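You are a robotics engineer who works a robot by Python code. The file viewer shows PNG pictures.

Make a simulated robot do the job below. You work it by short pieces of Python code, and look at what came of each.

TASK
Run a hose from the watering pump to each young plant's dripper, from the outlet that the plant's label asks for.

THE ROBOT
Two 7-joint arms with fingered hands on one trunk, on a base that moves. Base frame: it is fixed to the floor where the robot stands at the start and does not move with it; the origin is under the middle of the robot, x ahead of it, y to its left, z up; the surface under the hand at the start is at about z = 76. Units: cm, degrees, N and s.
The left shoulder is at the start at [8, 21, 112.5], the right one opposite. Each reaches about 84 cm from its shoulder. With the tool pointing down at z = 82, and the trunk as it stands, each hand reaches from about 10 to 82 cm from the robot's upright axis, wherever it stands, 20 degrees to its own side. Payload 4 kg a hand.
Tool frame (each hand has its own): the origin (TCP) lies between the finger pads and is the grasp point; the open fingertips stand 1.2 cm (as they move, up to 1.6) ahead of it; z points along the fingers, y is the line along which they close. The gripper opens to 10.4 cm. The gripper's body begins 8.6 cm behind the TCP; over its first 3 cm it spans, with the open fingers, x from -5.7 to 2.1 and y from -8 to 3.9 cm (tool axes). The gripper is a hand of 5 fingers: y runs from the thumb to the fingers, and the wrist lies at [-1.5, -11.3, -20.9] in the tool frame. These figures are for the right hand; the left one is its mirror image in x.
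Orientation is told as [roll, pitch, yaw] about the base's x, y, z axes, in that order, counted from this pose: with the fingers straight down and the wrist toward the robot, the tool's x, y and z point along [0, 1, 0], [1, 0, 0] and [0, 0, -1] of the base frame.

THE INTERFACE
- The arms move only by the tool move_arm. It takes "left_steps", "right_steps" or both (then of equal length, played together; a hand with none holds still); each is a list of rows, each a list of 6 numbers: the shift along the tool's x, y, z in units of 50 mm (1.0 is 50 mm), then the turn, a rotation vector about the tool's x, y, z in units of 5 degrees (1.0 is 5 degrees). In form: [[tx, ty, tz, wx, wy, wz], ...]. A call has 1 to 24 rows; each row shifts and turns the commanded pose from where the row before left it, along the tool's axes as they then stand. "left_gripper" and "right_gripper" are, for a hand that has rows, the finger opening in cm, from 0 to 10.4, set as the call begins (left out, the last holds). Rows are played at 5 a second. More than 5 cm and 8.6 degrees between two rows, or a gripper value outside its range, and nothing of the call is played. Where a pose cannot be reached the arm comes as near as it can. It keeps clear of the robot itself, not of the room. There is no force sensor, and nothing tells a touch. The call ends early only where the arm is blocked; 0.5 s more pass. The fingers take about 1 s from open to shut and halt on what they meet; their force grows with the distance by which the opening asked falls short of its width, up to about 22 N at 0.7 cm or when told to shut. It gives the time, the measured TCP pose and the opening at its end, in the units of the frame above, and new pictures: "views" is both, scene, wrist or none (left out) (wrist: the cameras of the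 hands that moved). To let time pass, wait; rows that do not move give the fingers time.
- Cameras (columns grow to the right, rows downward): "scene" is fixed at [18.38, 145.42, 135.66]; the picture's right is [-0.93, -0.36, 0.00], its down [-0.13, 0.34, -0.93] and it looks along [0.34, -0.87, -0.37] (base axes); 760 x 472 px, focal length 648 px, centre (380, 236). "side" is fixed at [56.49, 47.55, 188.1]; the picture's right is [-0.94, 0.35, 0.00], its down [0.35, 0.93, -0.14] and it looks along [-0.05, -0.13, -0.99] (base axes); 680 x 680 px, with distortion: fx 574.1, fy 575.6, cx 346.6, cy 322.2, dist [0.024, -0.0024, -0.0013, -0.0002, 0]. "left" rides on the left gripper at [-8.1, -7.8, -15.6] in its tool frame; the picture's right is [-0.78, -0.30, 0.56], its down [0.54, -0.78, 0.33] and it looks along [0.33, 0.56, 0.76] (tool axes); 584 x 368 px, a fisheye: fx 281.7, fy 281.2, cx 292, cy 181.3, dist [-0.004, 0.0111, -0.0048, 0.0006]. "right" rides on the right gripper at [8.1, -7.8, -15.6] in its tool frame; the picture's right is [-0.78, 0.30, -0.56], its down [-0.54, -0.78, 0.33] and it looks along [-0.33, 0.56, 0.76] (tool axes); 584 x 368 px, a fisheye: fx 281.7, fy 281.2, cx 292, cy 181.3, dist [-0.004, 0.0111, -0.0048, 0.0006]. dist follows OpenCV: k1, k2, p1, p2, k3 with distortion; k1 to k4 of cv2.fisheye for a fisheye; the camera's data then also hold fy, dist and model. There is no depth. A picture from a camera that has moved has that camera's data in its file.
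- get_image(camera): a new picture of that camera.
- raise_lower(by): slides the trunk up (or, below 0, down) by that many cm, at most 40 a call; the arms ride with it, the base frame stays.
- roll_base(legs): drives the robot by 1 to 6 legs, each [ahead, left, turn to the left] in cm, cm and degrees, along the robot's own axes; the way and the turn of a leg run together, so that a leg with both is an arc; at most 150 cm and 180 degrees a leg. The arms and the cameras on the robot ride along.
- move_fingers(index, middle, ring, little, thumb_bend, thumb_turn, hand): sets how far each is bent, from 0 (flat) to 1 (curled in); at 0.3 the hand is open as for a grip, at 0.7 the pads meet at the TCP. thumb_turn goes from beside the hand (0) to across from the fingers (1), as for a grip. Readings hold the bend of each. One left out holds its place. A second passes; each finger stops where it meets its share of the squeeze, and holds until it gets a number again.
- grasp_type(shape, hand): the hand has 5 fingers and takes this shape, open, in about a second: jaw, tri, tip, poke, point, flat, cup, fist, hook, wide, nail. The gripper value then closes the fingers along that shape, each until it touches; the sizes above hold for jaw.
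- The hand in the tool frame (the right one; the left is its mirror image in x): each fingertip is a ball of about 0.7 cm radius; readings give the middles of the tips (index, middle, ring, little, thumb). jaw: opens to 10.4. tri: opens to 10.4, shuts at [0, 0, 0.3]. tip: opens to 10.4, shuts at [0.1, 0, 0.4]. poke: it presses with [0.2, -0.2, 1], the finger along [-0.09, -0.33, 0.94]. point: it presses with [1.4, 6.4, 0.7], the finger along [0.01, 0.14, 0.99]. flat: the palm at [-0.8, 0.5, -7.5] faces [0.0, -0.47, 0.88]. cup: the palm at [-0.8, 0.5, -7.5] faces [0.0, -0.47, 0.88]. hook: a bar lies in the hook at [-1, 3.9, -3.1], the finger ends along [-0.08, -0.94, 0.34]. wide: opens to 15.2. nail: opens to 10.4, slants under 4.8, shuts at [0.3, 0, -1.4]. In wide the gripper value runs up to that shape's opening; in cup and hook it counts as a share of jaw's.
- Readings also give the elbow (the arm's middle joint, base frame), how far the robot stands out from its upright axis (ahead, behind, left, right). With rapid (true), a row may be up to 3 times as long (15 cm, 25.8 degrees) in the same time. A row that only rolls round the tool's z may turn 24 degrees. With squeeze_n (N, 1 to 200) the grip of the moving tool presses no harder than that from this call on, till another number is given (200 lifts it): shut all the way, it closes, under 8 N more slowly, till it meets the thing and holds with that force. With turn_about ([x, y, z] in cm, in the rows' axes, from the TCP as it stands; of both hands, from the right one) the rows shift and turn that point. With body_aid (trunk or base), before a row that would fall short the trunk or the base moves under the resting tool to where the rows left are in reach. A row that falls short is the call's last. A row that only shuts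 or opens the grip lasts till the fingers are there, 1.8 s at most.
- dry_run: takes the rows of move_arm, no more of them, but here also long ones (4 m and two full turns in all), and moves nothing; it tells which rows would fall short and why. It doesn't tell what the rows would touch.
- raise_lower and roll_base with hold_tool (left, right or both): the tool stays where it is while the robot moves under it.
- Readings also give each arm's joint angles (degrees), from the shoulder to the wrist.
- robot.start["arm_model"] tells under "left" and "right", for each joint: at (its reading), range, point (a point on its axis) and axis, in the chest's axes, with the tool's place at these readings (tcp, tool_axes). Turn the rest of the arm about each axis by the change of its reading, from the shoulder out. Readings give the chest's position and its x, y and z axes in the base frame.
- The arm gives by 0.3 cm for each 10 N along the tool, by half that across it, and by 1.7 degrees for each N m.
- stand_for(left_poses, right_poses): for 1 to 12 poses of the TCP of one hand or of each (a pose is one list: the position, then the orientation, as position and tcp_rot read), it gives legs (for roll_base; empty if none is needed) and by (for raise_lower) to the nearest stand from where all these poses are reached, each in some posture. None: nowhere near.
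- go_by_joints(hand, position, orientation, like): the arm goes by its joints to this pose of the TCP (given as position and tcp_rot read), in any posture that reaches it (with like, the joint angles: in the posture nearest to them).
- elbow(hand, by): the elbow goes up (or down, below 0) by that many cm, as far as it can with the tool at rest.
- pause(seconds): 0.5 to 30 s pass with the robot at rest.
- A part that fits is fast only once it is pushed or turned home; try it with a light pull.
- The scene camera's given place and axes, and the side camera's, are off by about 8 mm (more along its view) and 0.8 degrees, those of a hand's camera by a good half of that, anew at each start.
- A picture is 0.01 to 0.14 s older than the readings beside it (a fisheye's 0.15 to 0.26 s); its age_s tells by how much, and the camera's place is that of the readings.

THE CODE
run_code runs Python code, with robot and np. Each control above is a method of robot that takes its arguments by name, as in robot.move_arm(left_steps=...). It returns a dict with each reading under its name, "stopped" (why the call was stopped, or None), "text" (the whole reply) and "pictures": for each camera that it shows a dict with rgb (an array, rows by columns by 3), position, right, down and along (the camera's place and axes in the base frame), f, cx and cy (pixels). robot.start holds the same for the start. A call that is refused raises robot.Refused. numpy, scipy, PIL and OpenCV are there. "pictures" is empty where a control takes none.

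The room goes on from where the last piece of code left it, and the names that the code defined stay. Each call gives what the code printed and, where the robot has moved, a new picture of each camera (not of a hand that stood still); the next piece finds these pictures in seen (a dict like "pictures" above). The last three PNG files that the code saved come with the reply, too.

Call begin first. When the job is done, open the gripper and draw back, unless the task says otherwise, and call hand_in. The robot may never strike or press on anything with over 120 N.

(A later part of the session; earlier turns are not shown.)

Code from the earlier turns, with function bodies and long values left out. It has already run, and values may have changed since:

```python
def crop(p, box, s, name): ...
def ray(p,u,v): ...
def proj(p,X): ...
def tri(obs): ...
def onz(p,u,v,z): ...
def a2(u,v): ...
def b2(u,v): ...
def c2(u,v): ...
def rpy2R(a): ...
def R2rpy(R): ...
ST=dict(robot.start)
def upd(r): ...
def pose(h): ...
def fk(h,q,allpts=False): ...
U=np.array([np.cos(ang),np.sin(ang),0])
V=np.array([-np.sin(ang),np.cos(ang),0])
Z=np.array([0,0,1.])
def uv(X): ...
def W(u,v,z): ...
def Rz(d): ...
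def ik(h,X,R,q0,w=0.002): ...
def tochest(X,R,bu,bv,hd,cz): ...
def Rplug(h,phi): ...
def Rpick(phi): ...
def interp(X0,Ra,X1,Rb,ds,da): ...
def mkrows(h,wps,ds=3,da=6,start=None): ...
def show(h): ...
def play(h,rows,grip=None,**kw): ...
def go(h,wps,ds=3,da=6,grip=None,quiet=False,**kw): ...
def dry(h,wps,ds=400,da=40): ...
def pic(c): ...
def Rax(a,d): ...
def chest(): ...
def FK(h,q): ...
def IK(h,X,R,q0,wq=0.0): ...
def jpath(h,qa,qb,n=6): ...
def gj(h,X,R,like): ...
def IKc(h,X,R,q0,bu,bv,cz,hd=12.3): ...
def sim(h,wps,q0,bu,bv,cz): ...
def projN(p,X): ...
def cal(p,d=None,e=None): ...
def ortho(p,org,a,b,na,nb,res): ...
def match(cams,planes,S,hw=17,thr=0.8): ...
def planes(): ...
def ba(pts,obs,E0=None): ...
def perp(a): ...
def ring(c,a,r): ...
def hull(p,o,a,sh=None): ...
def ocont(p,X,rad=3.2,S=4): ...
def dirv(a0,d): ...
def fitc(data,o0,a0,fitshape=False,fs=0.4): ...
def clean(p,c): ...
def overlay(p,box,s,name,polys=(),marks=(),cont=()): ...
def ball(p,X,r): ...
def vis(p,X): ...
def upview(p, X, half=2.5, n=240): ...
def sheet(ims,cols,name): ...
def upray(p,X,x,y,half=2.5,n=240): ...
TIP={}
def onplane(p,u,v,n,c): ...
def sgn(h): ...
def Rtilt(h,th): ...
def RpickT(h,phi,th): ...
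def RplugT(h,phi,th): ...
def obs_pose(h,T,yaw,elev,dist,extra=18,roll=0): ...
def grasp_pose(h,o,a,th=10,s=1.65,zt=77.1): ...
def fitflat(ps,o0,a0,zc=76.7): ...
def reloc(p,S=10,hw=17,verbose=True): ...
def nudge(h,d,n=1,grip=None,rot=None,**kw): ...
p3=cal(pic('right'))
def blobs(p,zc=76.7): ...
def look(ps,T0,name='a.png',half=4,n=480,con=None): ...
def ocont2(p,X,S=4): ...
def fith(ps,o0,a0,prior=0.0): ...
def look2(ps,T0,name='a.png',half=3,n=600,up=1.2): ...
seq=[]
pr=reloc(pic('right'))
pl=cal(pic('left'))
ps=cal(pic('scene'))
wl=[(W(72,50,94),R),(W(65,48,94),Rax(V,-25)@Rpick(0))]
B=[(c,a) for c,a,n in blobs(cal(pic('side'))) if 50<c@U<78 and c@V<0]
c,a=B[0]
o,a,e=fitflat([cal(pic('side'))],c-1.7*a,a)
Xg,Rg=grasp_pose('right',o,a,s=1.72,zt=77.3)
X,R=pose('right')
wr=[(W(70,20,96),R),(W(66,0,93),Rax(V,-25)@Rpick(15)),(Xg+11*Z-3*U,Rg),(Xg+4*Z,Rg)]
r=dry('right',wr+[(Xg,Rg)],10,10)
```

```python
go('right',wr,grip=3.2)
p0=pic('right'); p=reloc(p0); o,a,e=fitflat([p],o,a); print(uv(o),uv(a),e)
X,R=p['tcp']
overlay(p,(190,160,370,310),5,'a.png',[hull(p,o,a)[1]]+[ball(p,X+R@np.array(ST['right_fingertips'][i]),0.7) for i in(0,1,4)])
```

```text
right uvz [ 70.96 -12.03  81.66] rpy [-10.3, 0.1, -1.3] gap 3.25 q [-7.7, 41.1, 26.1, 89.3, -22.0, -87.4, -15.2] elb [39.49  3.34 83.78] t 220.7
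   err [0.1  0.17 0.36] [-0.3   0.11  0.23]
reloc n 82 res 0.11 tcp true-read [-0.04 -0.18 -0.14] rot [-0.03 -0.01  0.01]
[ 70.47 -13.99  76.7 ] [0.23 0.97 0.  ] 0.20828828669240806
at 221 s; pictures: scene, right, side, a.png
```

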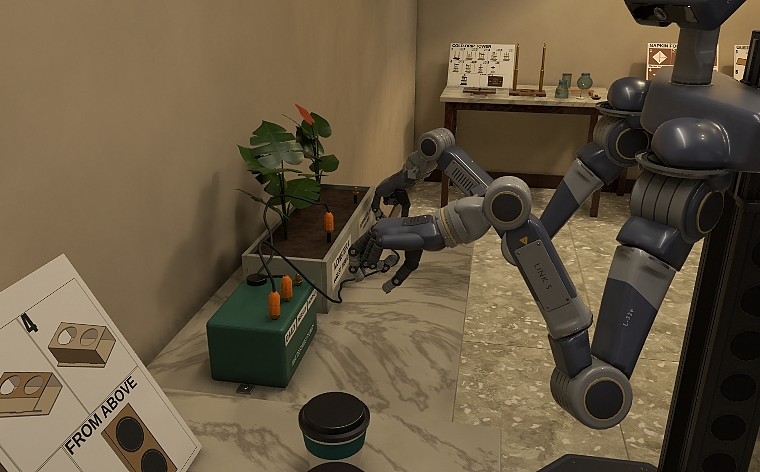

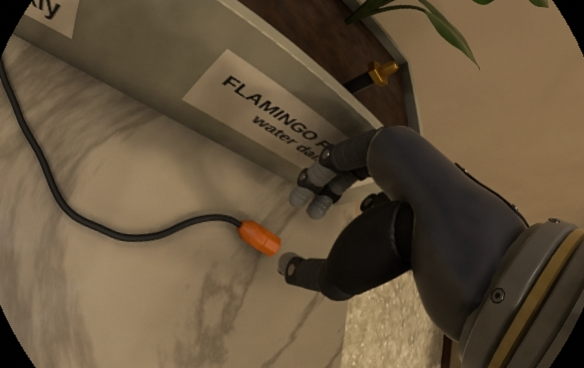

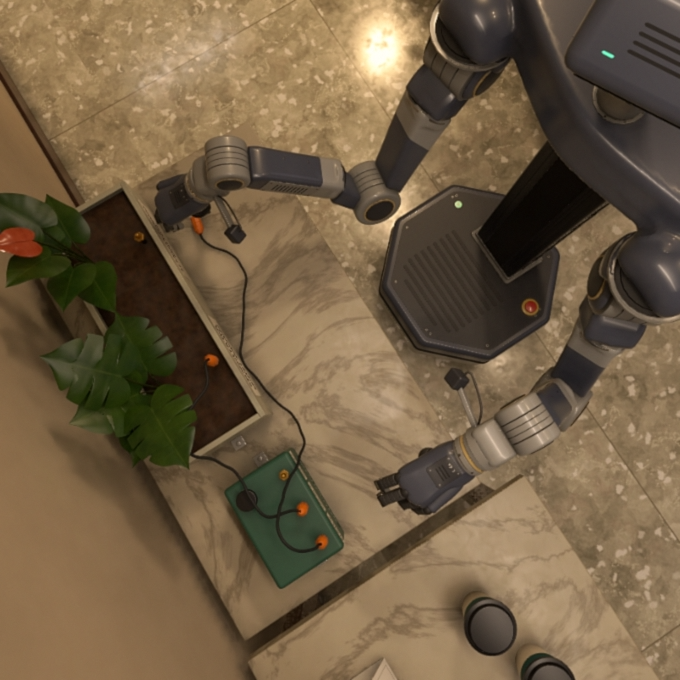

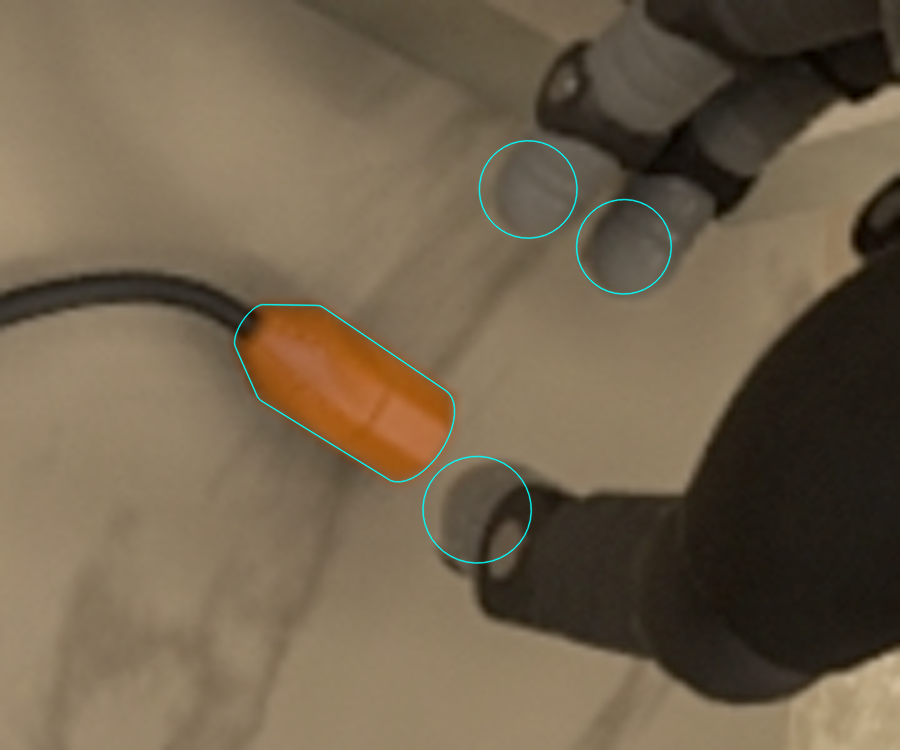

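```python
Xg,Rg=grasp_pose('right',o,a,s=1.72,zt=77.25)
Xg=Xg+0.1*U+0.08*V
go('right',[(Xg+1.2*Z,Rg)],ds=1)
go('right',[(Xg,Rg)],ds=0.4)
p=reloc(pic('right')); X,R=p['tcp']
print('connector in tool',R.T@(o+1.72*a-X),R.T@a)
overlay(p,(220,160,380,310),5,'a.png',[hull(p,o,a)[1]])
```

```text
right uvz [ 70.93 -12.44  78.41] rpy [-10.2, 0.3, -0.9] gap 3.25 q [-7.7, 37.1, 26.9, 88.0, -20.0, -82.6, -14.6] elb [37.82  3.21 82.35] t 221.9
   err [-0.05 -0.26 -0.04] [-0.2   0.3  -0.07]
right uvz [ 71.04 -12.06  77.27] rpy [-10.1, -0.2, -0.9] gap 3.25 q [-8.2, 35.5, 27.0, 87.8, -19.5, -80.5, -13.6] elb [37.03  3.27 82.29] t 222.8
   err [0.06 0.12 0.02] [-0.1  -0.2  -0.08]
reloc n 54 res 0.18 tcp true-read [ 0.16 -0.04 -0.11] rot [0.19 0.19 0.38]
connector in tool [-0.21 -0.28  0.5 ] [ 0.98  0.01 -0.17]
at 223 s; pictures: scene, right, side, a.png
```

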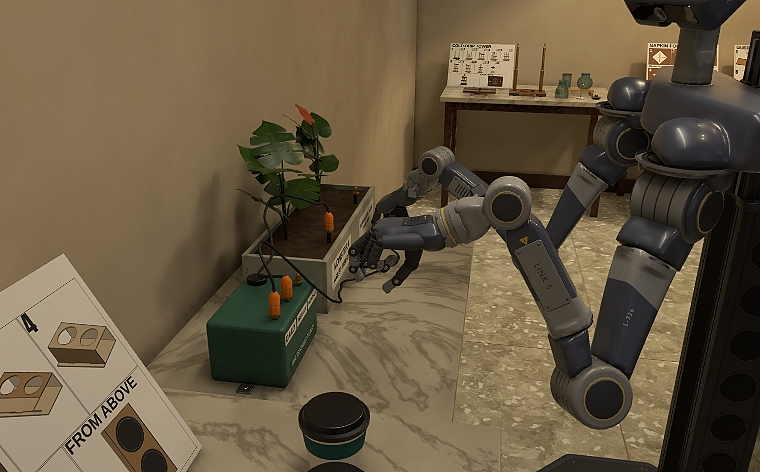

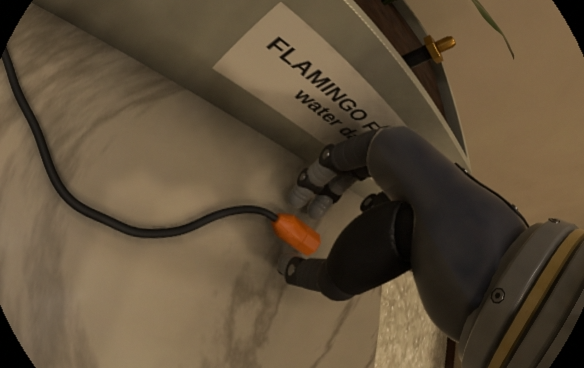

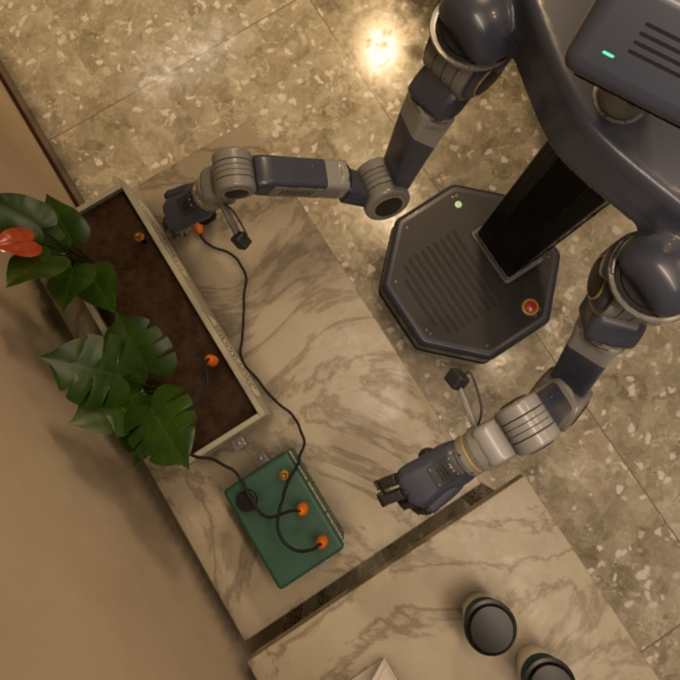

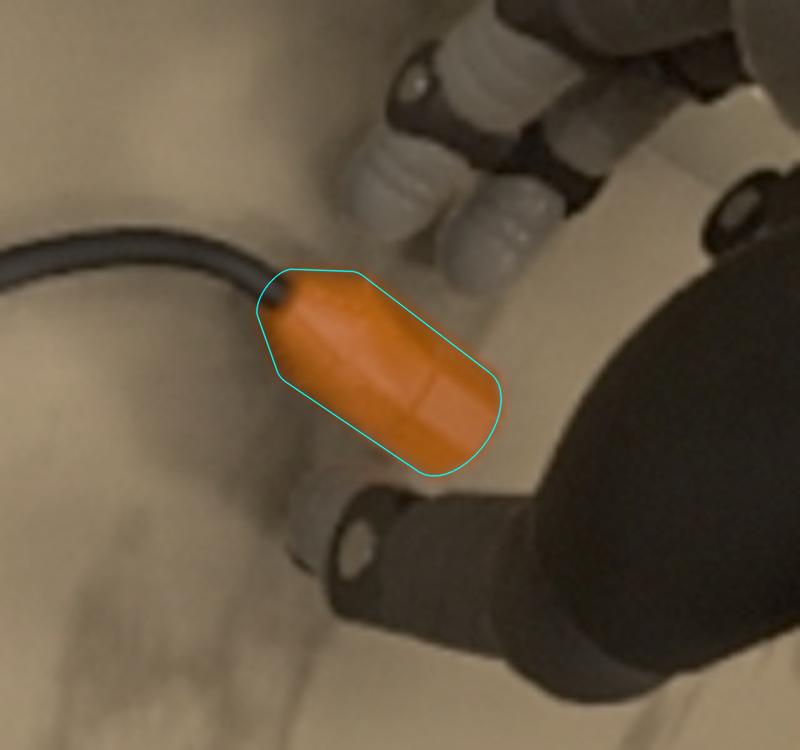

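```python
nudge('right',-0.05*U,grip=0.0,squeeze_n=22)
p1=cal(pic('right'))
nudge('right',4*Z-1*U+0.5*V,5)
upd(robot.pause(seconds=1))
print(ST['right_fingertips'],ST['right_finger_gap'])
p2b=cal(pic('right'))
sheet([overlay(p,(240,160,360,310),4,None) for p in(p3,p1,p2b)],3,'a.png')
Xr,Rr=pose('right')
Rp=RplugT('right',8,11)
wr=[(W(68.5,-9,85),Rr),(W(73,-8,94),Rp)]
r=dry('right',wr+[(W(79.7,-11,93.5),Rp),(W(79.7,-11,90),Rp)],10,10)
sim('right',[pose('right')]+wr+[(W(79.7,-11,90),Rp)],ST['right_joint angles'],13.7,20.9,107.7)
```

```text
right uvz [ 71.24 -12.08  77.58] rpy [-10.2, -0.6, -0.9] gap 1.48 q [-8.2, 35.6, 27.0, 87.8, -19.4, -80.4, -13.6] elb [37.22  3.03 82.24] t 224.1
right uvz [ 69.88 -11.72  81.2 ] rpy [-10.2, -0.2, -0.8] gap 1.29 q [-8.3, 38.5, 25.9, 92.3, -20.8, -87.8, -15.0] elb [38.54  3.08 82.9 ] t 225.6
[[0.74, 1.12, 0.46], [-0.87, 1.23, 0.23], [-2.49, -0.48, -6.56], [-3.66, -0.47, -7.04], [-0.02, -1.61, 0.23]] 1.29
every row is in reach
right fingertips at the last pose, as now bent (base frame): [[81.2, 5.5, 90.8], [80.8, 5.3, 89.1], [73.7, 4.5, 88.9], [72.9, 4.2, 87.8], [80.0, 8.0, 90.0]]
    [ -8.  38.  26.  92. -21. -87. -15.] [38.  3. 83.]
    [-11.  41.  24.  97. -24. -95. -13.] 0.0 [39.  4. 84.]
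    [-49.  24.  58. 109. -40. -40.  97.] 0.0 [27.  9. 80.]
    [-36.  32.  56.  91. -38. -27.  94.] 0.0 [32. 10. 82.]
at 227 s; pictures: scene, right, side, a.png
```

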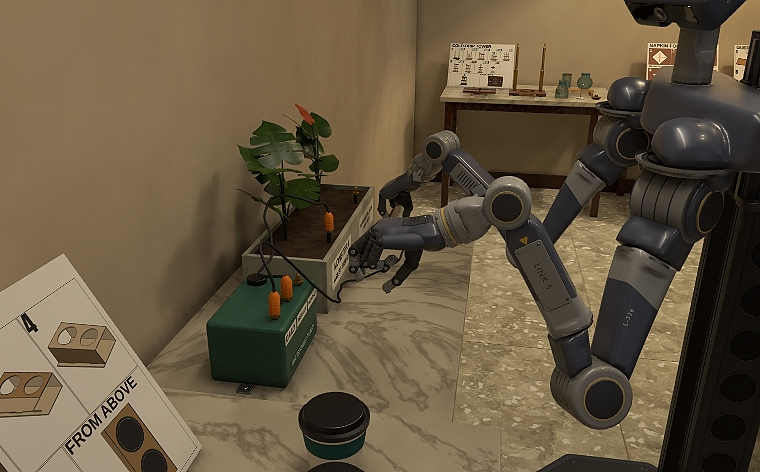

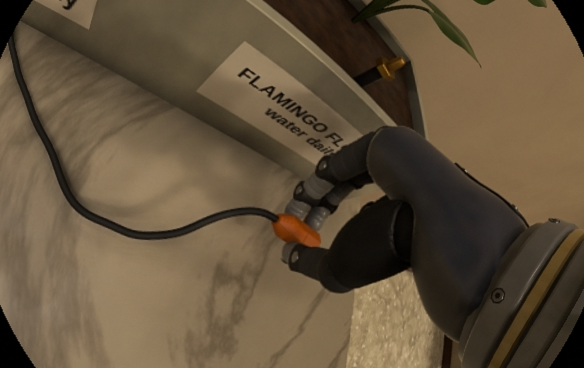

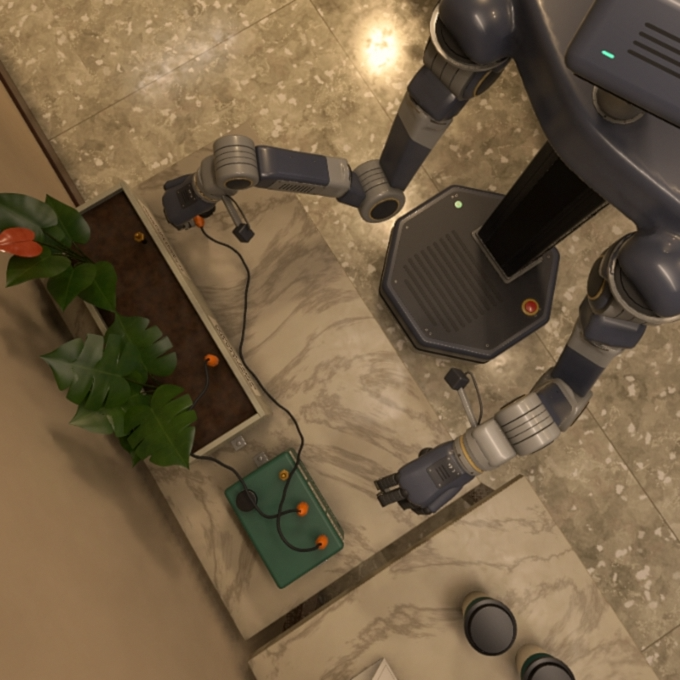

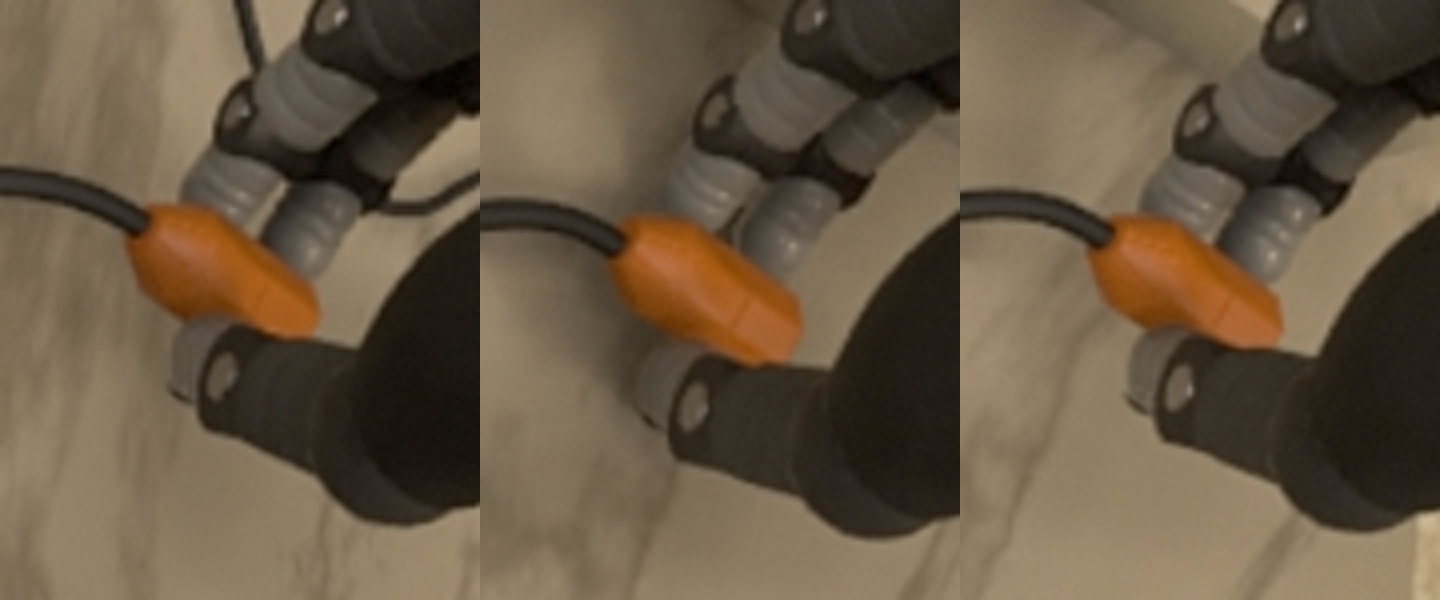

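```python
go('right',wr,ds=1.5,da=4)
upd(robot.pause(seconds=1))
```

```text
right uvz [73.3  -7.87 94.06] rpy [79.1, 0.4, -69.5] gap 1.32 q [-51.1, 26.5, 62.1, 109.8, -37.5, -39.3, 93.1] elb [28.1  10.71 80.28] t 233.6
   err [0.3  0.13 0.06] [0.41 0.05 0.2 ]
at 235 s; pictures: scene, right, side
```

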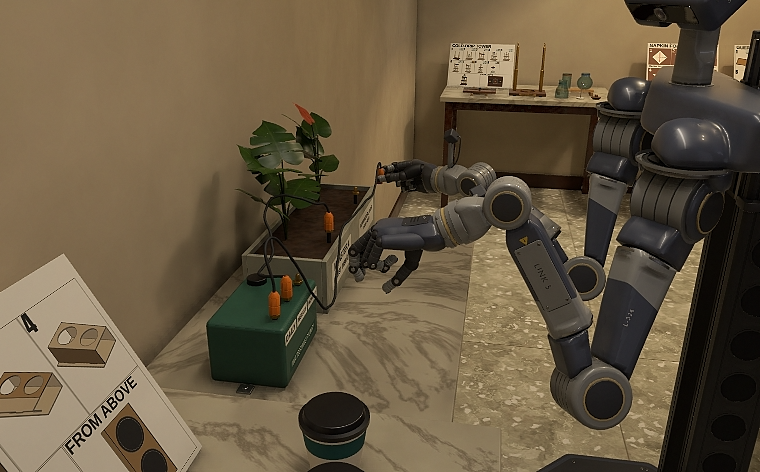

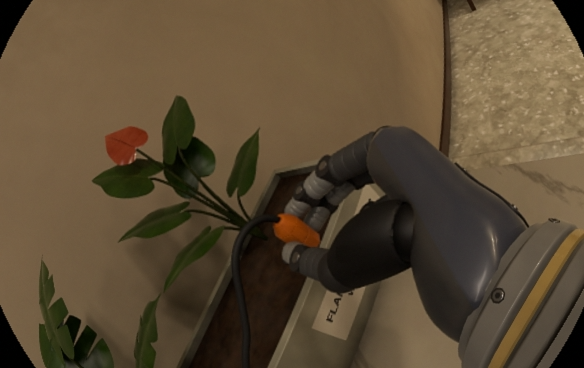

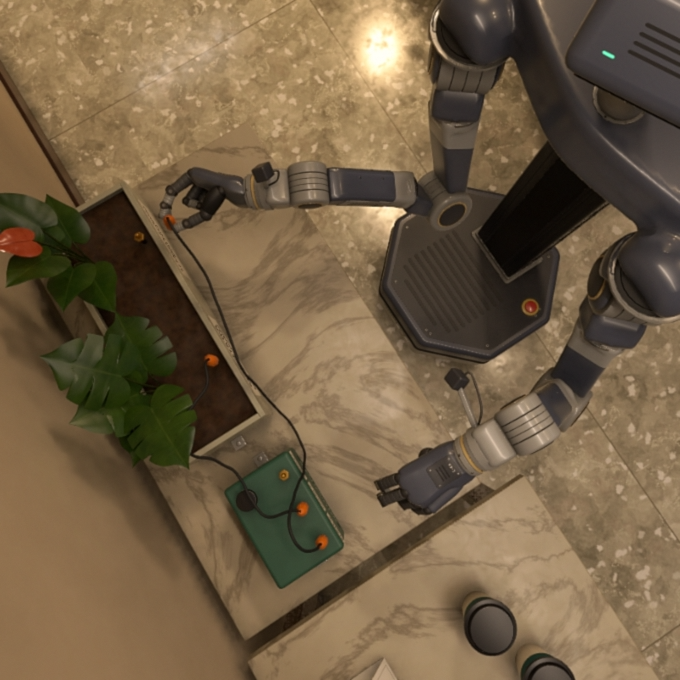

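```python
go('right',[(TIP['flam']+W(-0.55,0.0,3.4),Rp)],ds=0.8)
ps=cal(pic('scene'))
Xo,Ro=obs_pose('left',TIP['flam']+0.5*Z,-50,10,35); print(uv(Xo))
wl=[(W(68,25,97),Rax(V,-10)@Ro),(Xo,Ro)]
wl=[(W(68,28,98),Ro),(Xo,Ro)]
r=dry('left',wl,10,10)
sim('left',[pose('left')]+wl,ST['left_joint angles'],13.7,20.9,107.7)
print('wrists',uv(Xo+Ro@[1.5,-11.3,-20.9]),uv(pose('right')[0]+pose('right')[1]@[-1.5,-11.3,-20.9]),'cam',uv(Xo+Ro@[-8.1,-7.8,-15.6]))
```

```text
right uvz [ 79.33 -11.01  93.58] rpy [79.1, 0.0, -69.6] gap 1.31 q [-35.8, 36.0, 56.0, 95.6, -33.3, -32.6, 84.5] elb [34.04 11.01 82.6 ] t 239.5
   err [-0.23  0.01 -0.03] [ 0.03 -0.09  0.1 ]
[75.38  7.23 96.35]
every row is in reach
left fingertips at the last pose, as now bent (base frame): [[72.7, 21.6, 98.0], [73.8, 23.0, 97.9], [69.6, 28.3, 98.2], [69.7, 29.6, 98.4], [71.5, 23.7, 94.0]]
    [ 45.  35. -32. 122.  24. -86.   7.] [32. 54. 82.]
    [ 38.  25. -35. 103.  88. -48. -54.] 0.0 [30. 50. 80.]
    [  4.  42. -41.  78.  75. -15. -45.] 0.0 [40. 44. 84.]
wrists [61.25 26.39 96.18] [57.14 -2.76 96.06] cam [57.96 15.38 96.79]
at 239 s; pictures: scene, right, side
```

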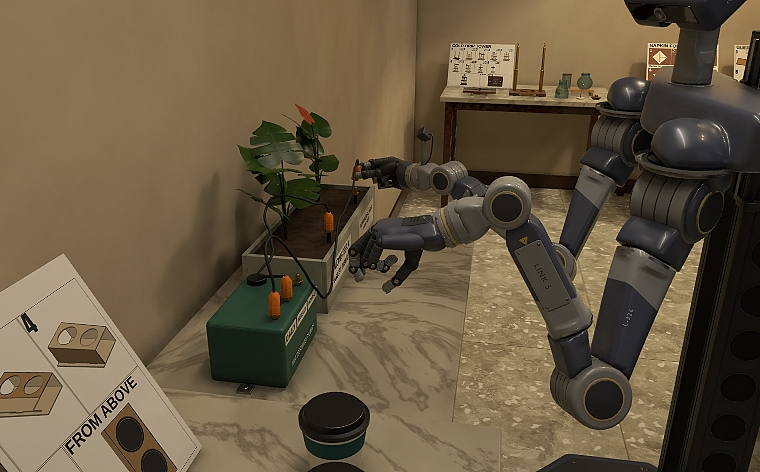

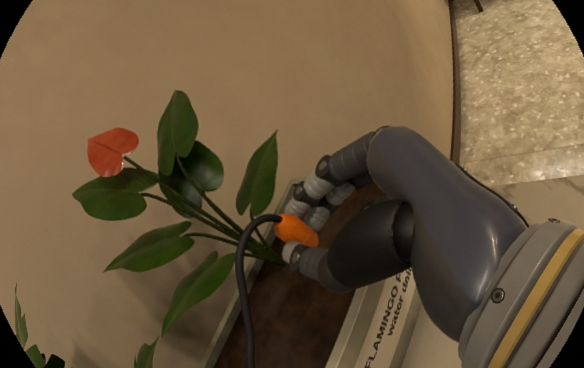

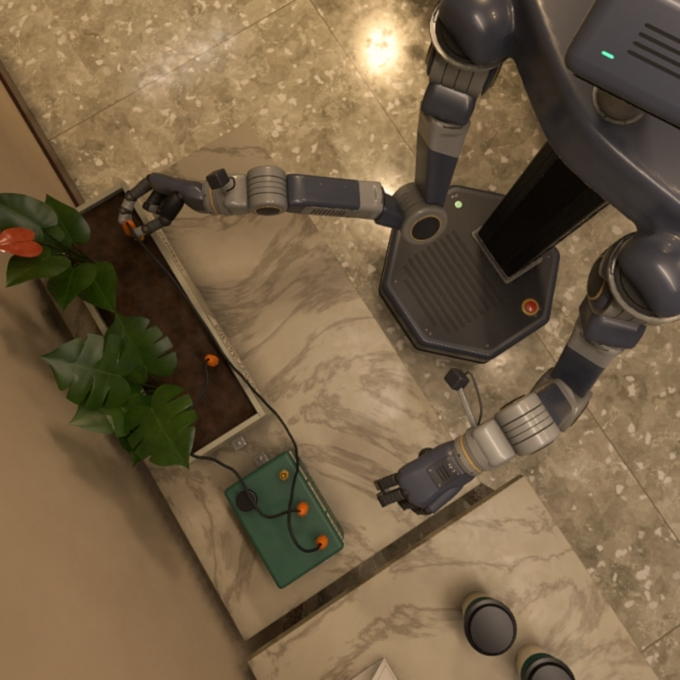

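```python
go('left',wl,grip=2.0)
pl=reloc(pic('left')); pr=reloc(pic('right')); pt=cal(pic('side'))
look2([pl,pr,ps,pt],TIP['flam'],half=4,n=600,up=1.8)
```

```text
left uvz [75.36  7.15 96.09] rpy [0.3, -62.0, -38.0] gap 1.9 q [3.8, 41.5, -40.4, 78.6, 73.3, -15.5, -43.5] elb [40.41 44.23 84.24] t 244.3
   err [-0.01 -0.08 -0.26] [ 0.11 -0.09 -0.04]
reloc n 58 res 0.06 tcp true-read [-0.17 -0.1   0.15] rot [0.14 0.17 0.17]
reloc n 14 res 0.06 tcp true-read [-0.03 -0.15  0.3 ] rot [ 0.09 -0.12  0.04]
view dir [ 0.63 -0.76 -0.15] right [-0.77 -0.64  0.  ] px/cm 75.0
view dir [ 0.73 -0.28 -0.63] right [-0.35 -0.94  0.  ] px/cm 75.0
view dir [ 0.19 -0.94 -0.28] right [-0.98 -0.2   0.  ] px/cm 75.0
view dir [ 0.14 -0.42 -0.9 ] right [-0.95 -0.31  0.  ] px/cm 75.0
at 244 s; pictures: scene, left, side, a.png
```

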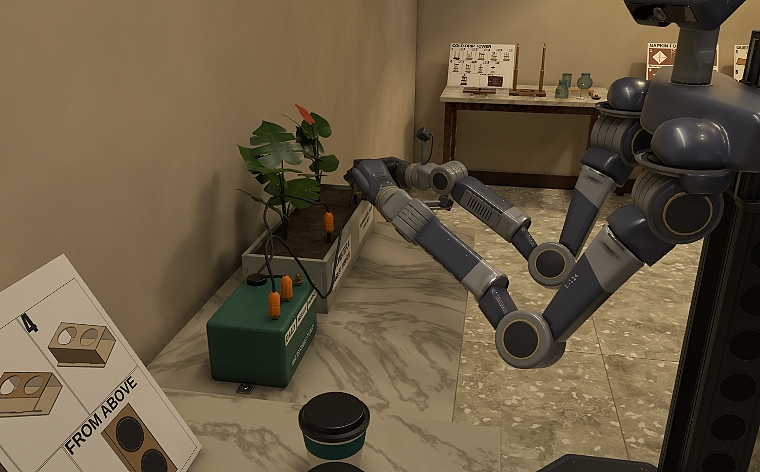

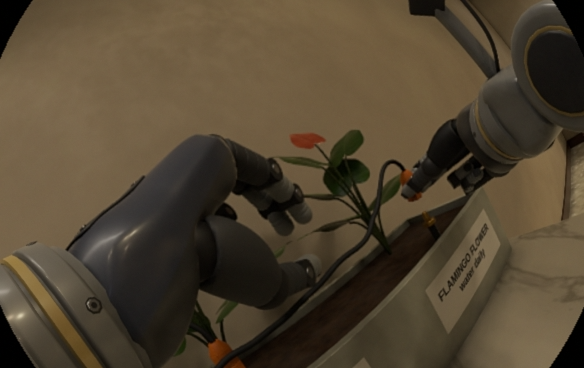

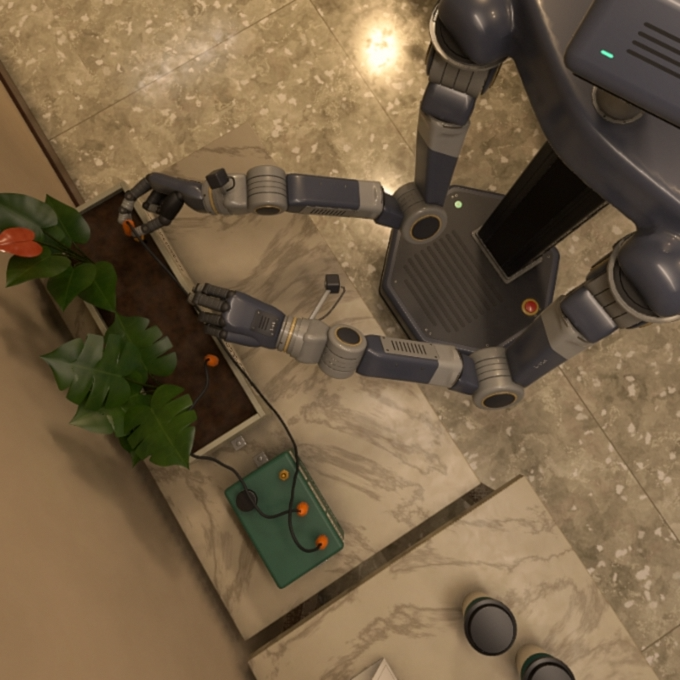

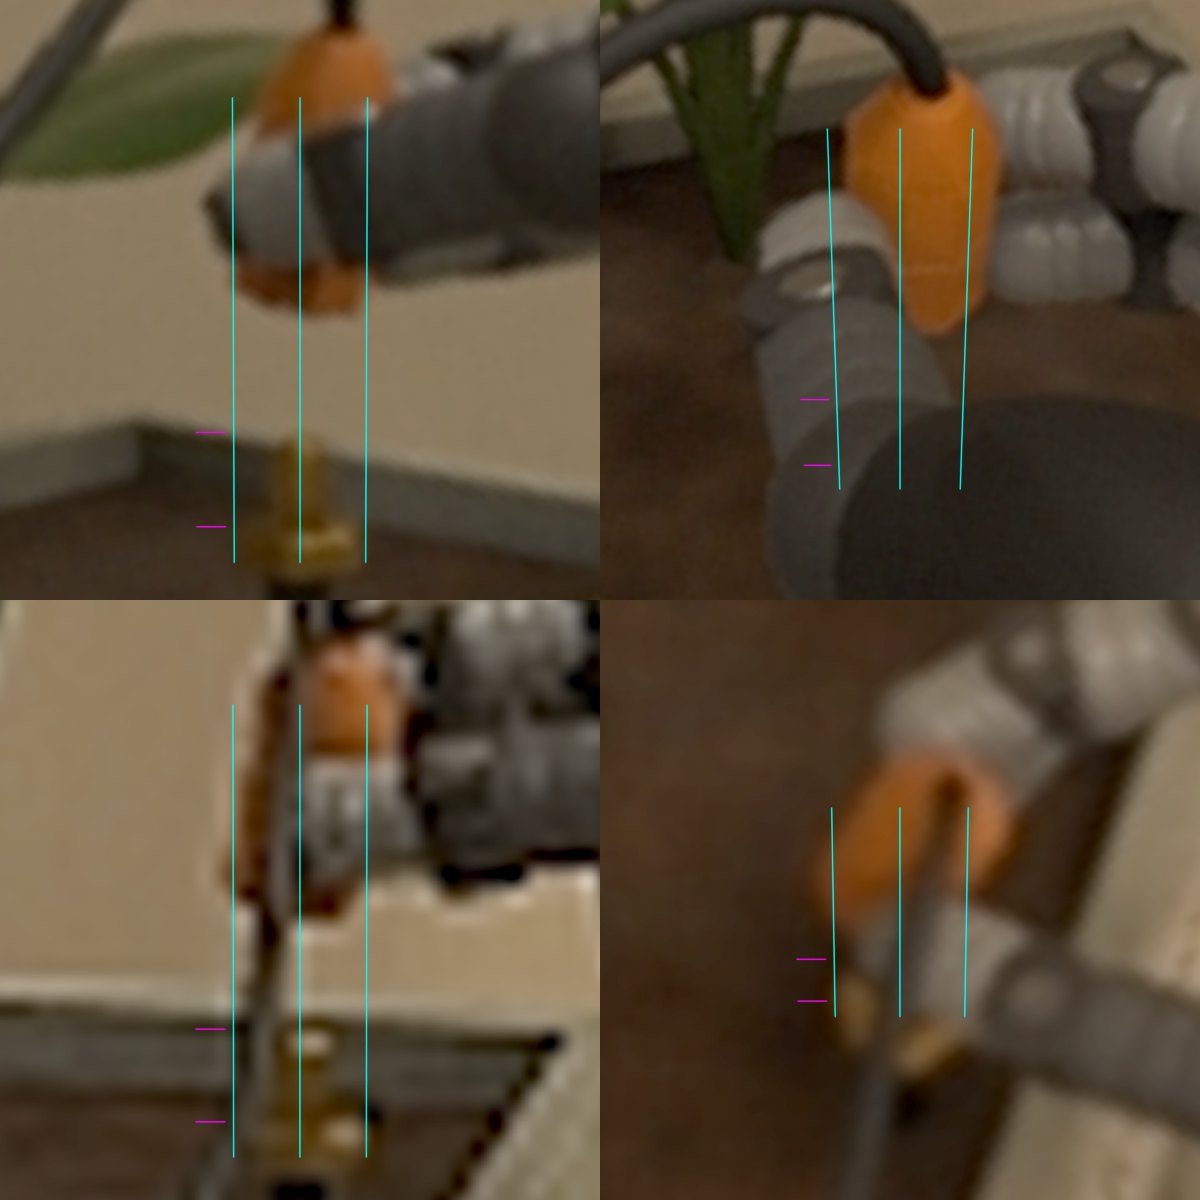

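```python
nudge('right',W(0.11,0.24,-0.9),6,rot=W(1.2,12,0))
upd(robot.pause(seconds=1)); show('right'); print(ST['right_fingertips'])
pl=reloc(pic('left')); pr=reloc(pic('right')); pt=cal(pic('side'))
look2([pl,pr,pt],TIP['flam'],half=3.5,n=600,up=1.5)
```

```text
right uvz [ 79.47 -10.85  92.72] rpy [67.2, 2.8, -69.8] gap 1.33 q [-33.4, 42.5, 53.4, 95.6, -36.8, -47.7, 77.1] elb [36.7  11.88 84.89] t 246.0
right uvz [ 79.42 -10.8   92.76] rpy [67.2, 2.8, -69.9] gap 1.33 q [-33.5, 42.4, 53.5, 95.6, -36.8, -47.6, 77.2] elb [36.74 12.21 84.43] t 247.0
[[0.87, 1.27, 0.41], [-0.92, 1.34, 0.25], [-2.49, -0.48, -6.56], [-3.66, -0.47, -7.04], [0.04, -1.54, 0.18]]
reloc n 59 res 0.06 tcp true-read [-0.21 -0.08  0.09] rot [0.   0.05 0.05]
few 0
view dir [ 0.63 -0.76 -0.16] right [-0.77 -0.64  0.  ] px/cm 85.71428571428571
view dir [ 0.61 -0.3  -0.74] right [-0.44 -0.9   0.  ] px/cm 85.71428571428571
view dir [ 0.14 -0.42 -0.9 ] right [-0.95 -0.31  0.  ] px/cm 85.71428571428571
at 247 s; pictures: scene, right, side, a.png
```

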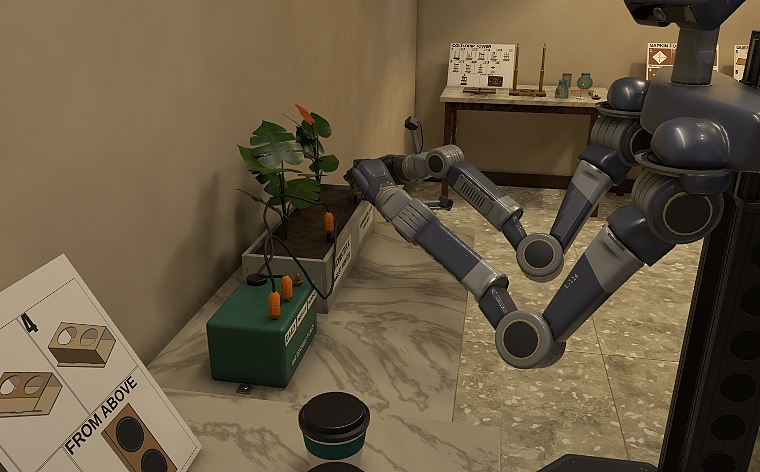

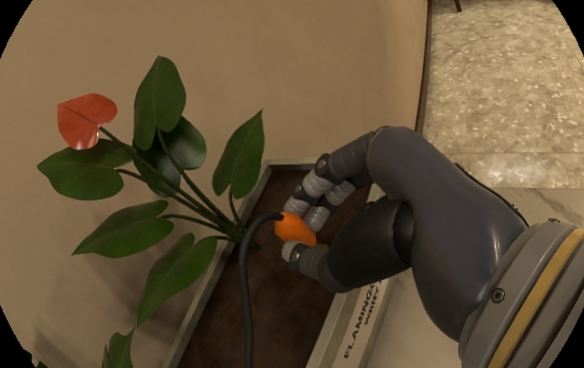

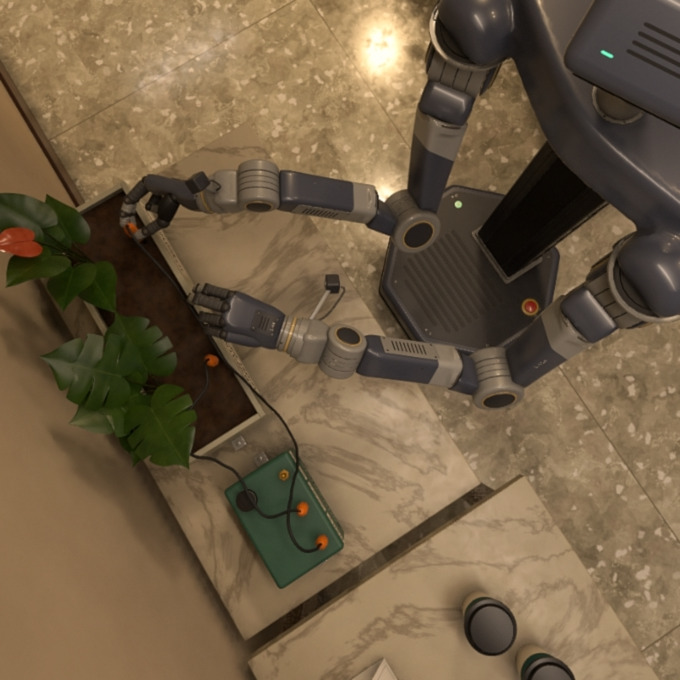

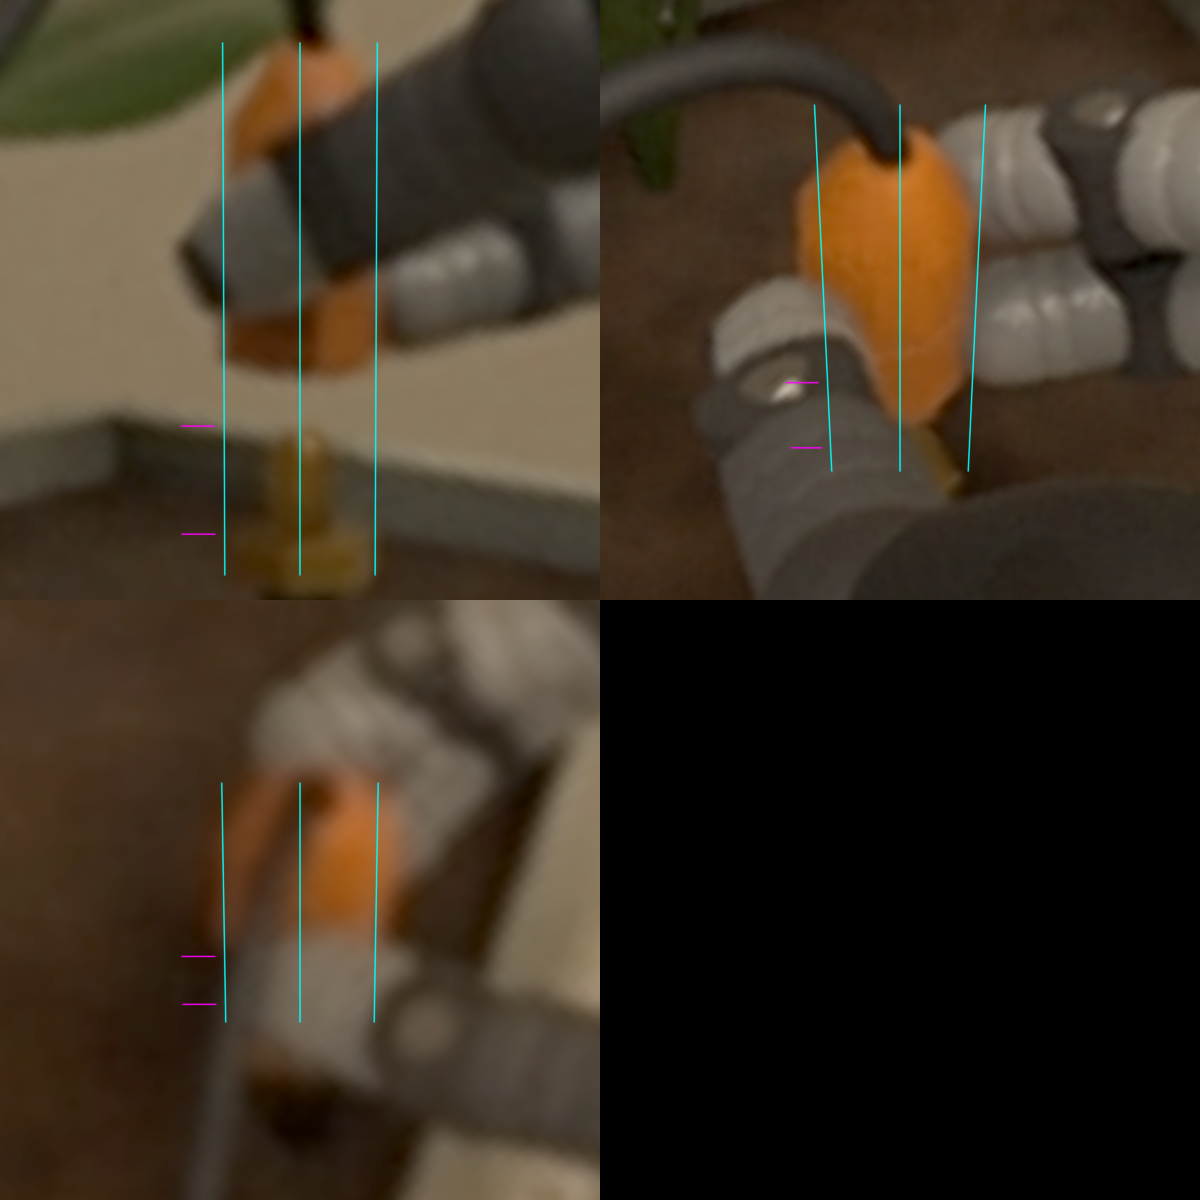

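```python
nudge('right',W(0.13,-0.03,-0.5),3,rot=W(0,1,0))
pl=reloc(pic('left')); pr=cal(pic('right')); pt=cal(pic('side'))
look2([pl,pr,pt],TIP['flam'],half=3,n=600,up=1.0)
```

```text
right uvz [ 79.54 -10.91  92.25] rpy [66.2, 2.6, -70.0] gap 1.23 q [-33.2, 42.7, 53.4, 94.9, -37.4, -48.0, 76.9] elb [37.05 12.12 84.48] t 249.5
reloc n 59 res 0.06 tcp true-read [-0.23 -0.04  0.1 ] rot [-0.01  0.01  0.06]
view dir [ 0.63 -0.76 -0.17] right [-0.77 -0.64  0.  ] px/cm 100.0
view dir [ 0.59 -0.3  -0.75] right [-0.45 -0.89  0.  ] px/cm 100.0
view dir [ 0.14 -0.42 -0.9 ] right [-0.95 -0.31  0.  ] px/cm 100.0
at 249 s; pictures: scene, right, side, a.png
```

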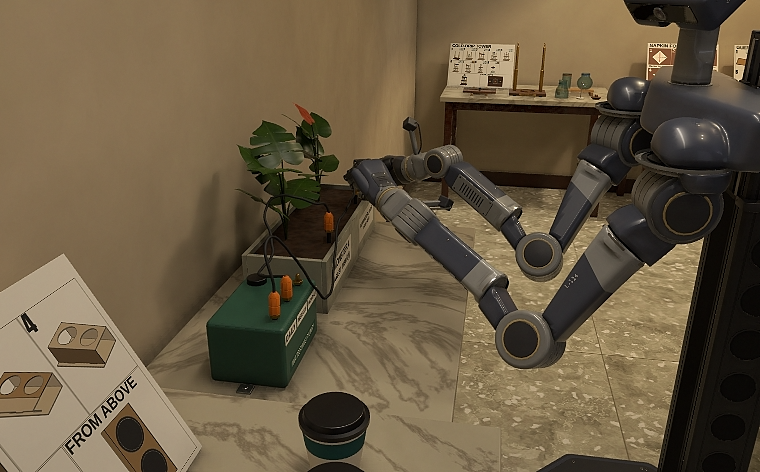

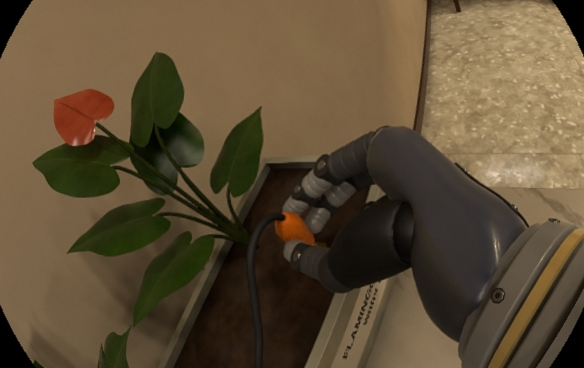

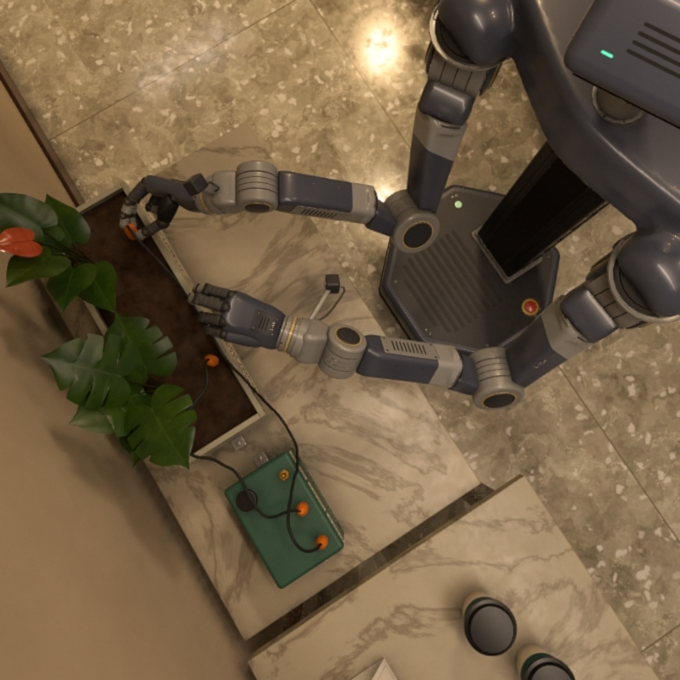

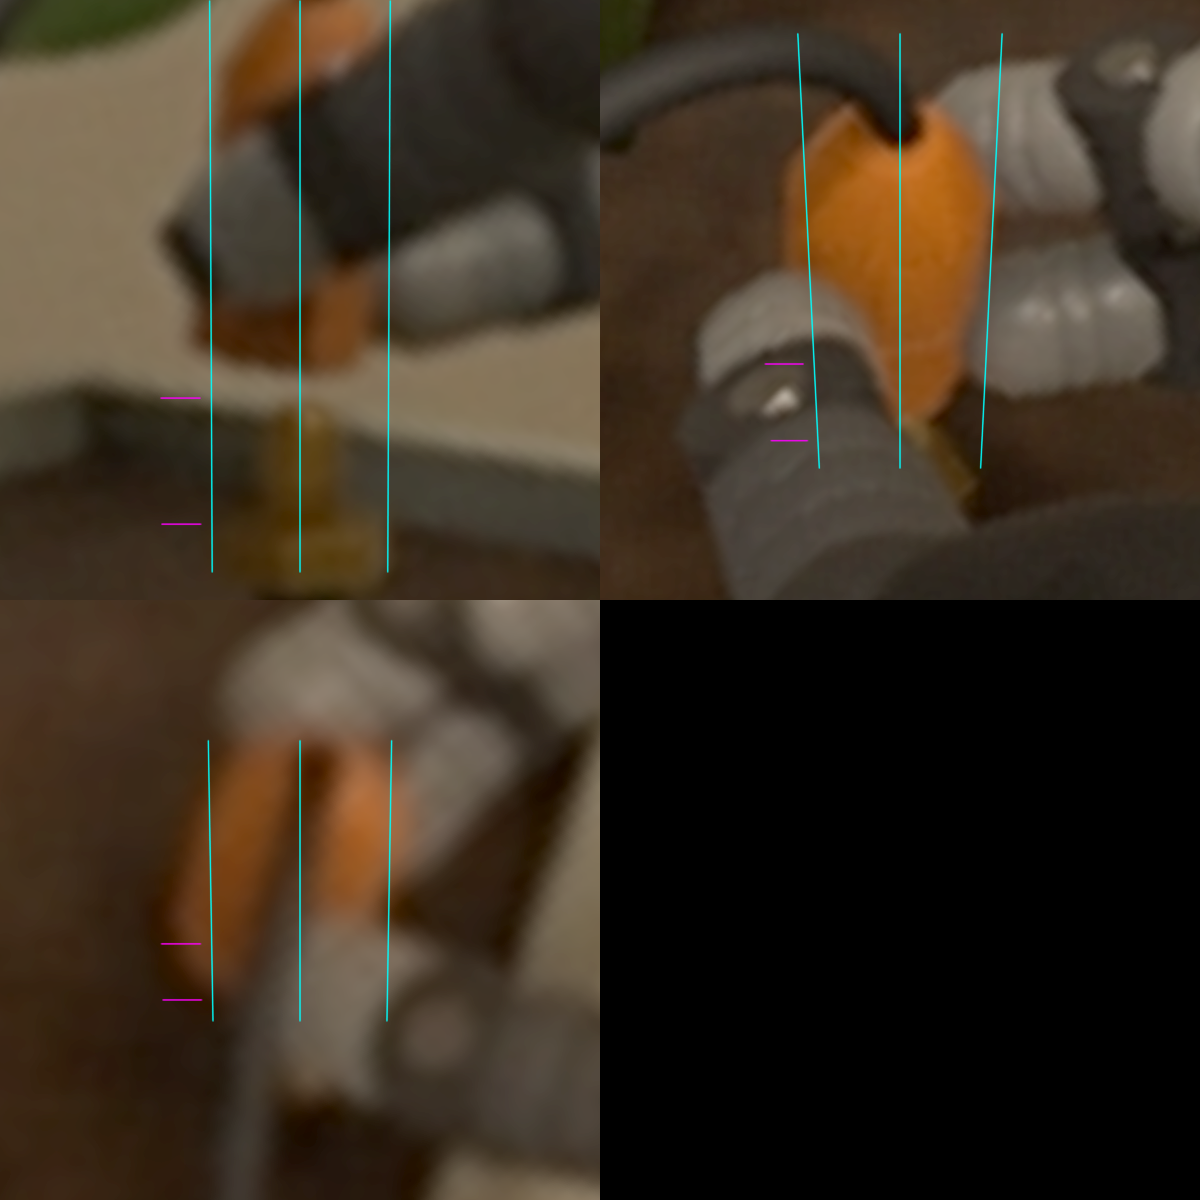

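```python
pr2=cal(pic('right')); pl2=pic('left')
for k in('position','right','down','along'): pl2[k]=pl[k]
pt2=cal(pic('side'))
look2([pl2,pr2,pt2],TIP['flam'],half=3,n=600,up=1.0)
```

```text
view dir [ 0.63 -0.76 -0.17] right [-0.77 -0.64  0.  ] px/cm 100.0
view dir [ 0.59 -0.3  -0.75] right [-0.45 -0.89  0.  ] px/cm 100.0
view dir [ 0.14 -0.42 -0.9 ] right [-0.95 -0.31  0.  ] px/cm 100.0
at 249 s; pictures: a.png
```

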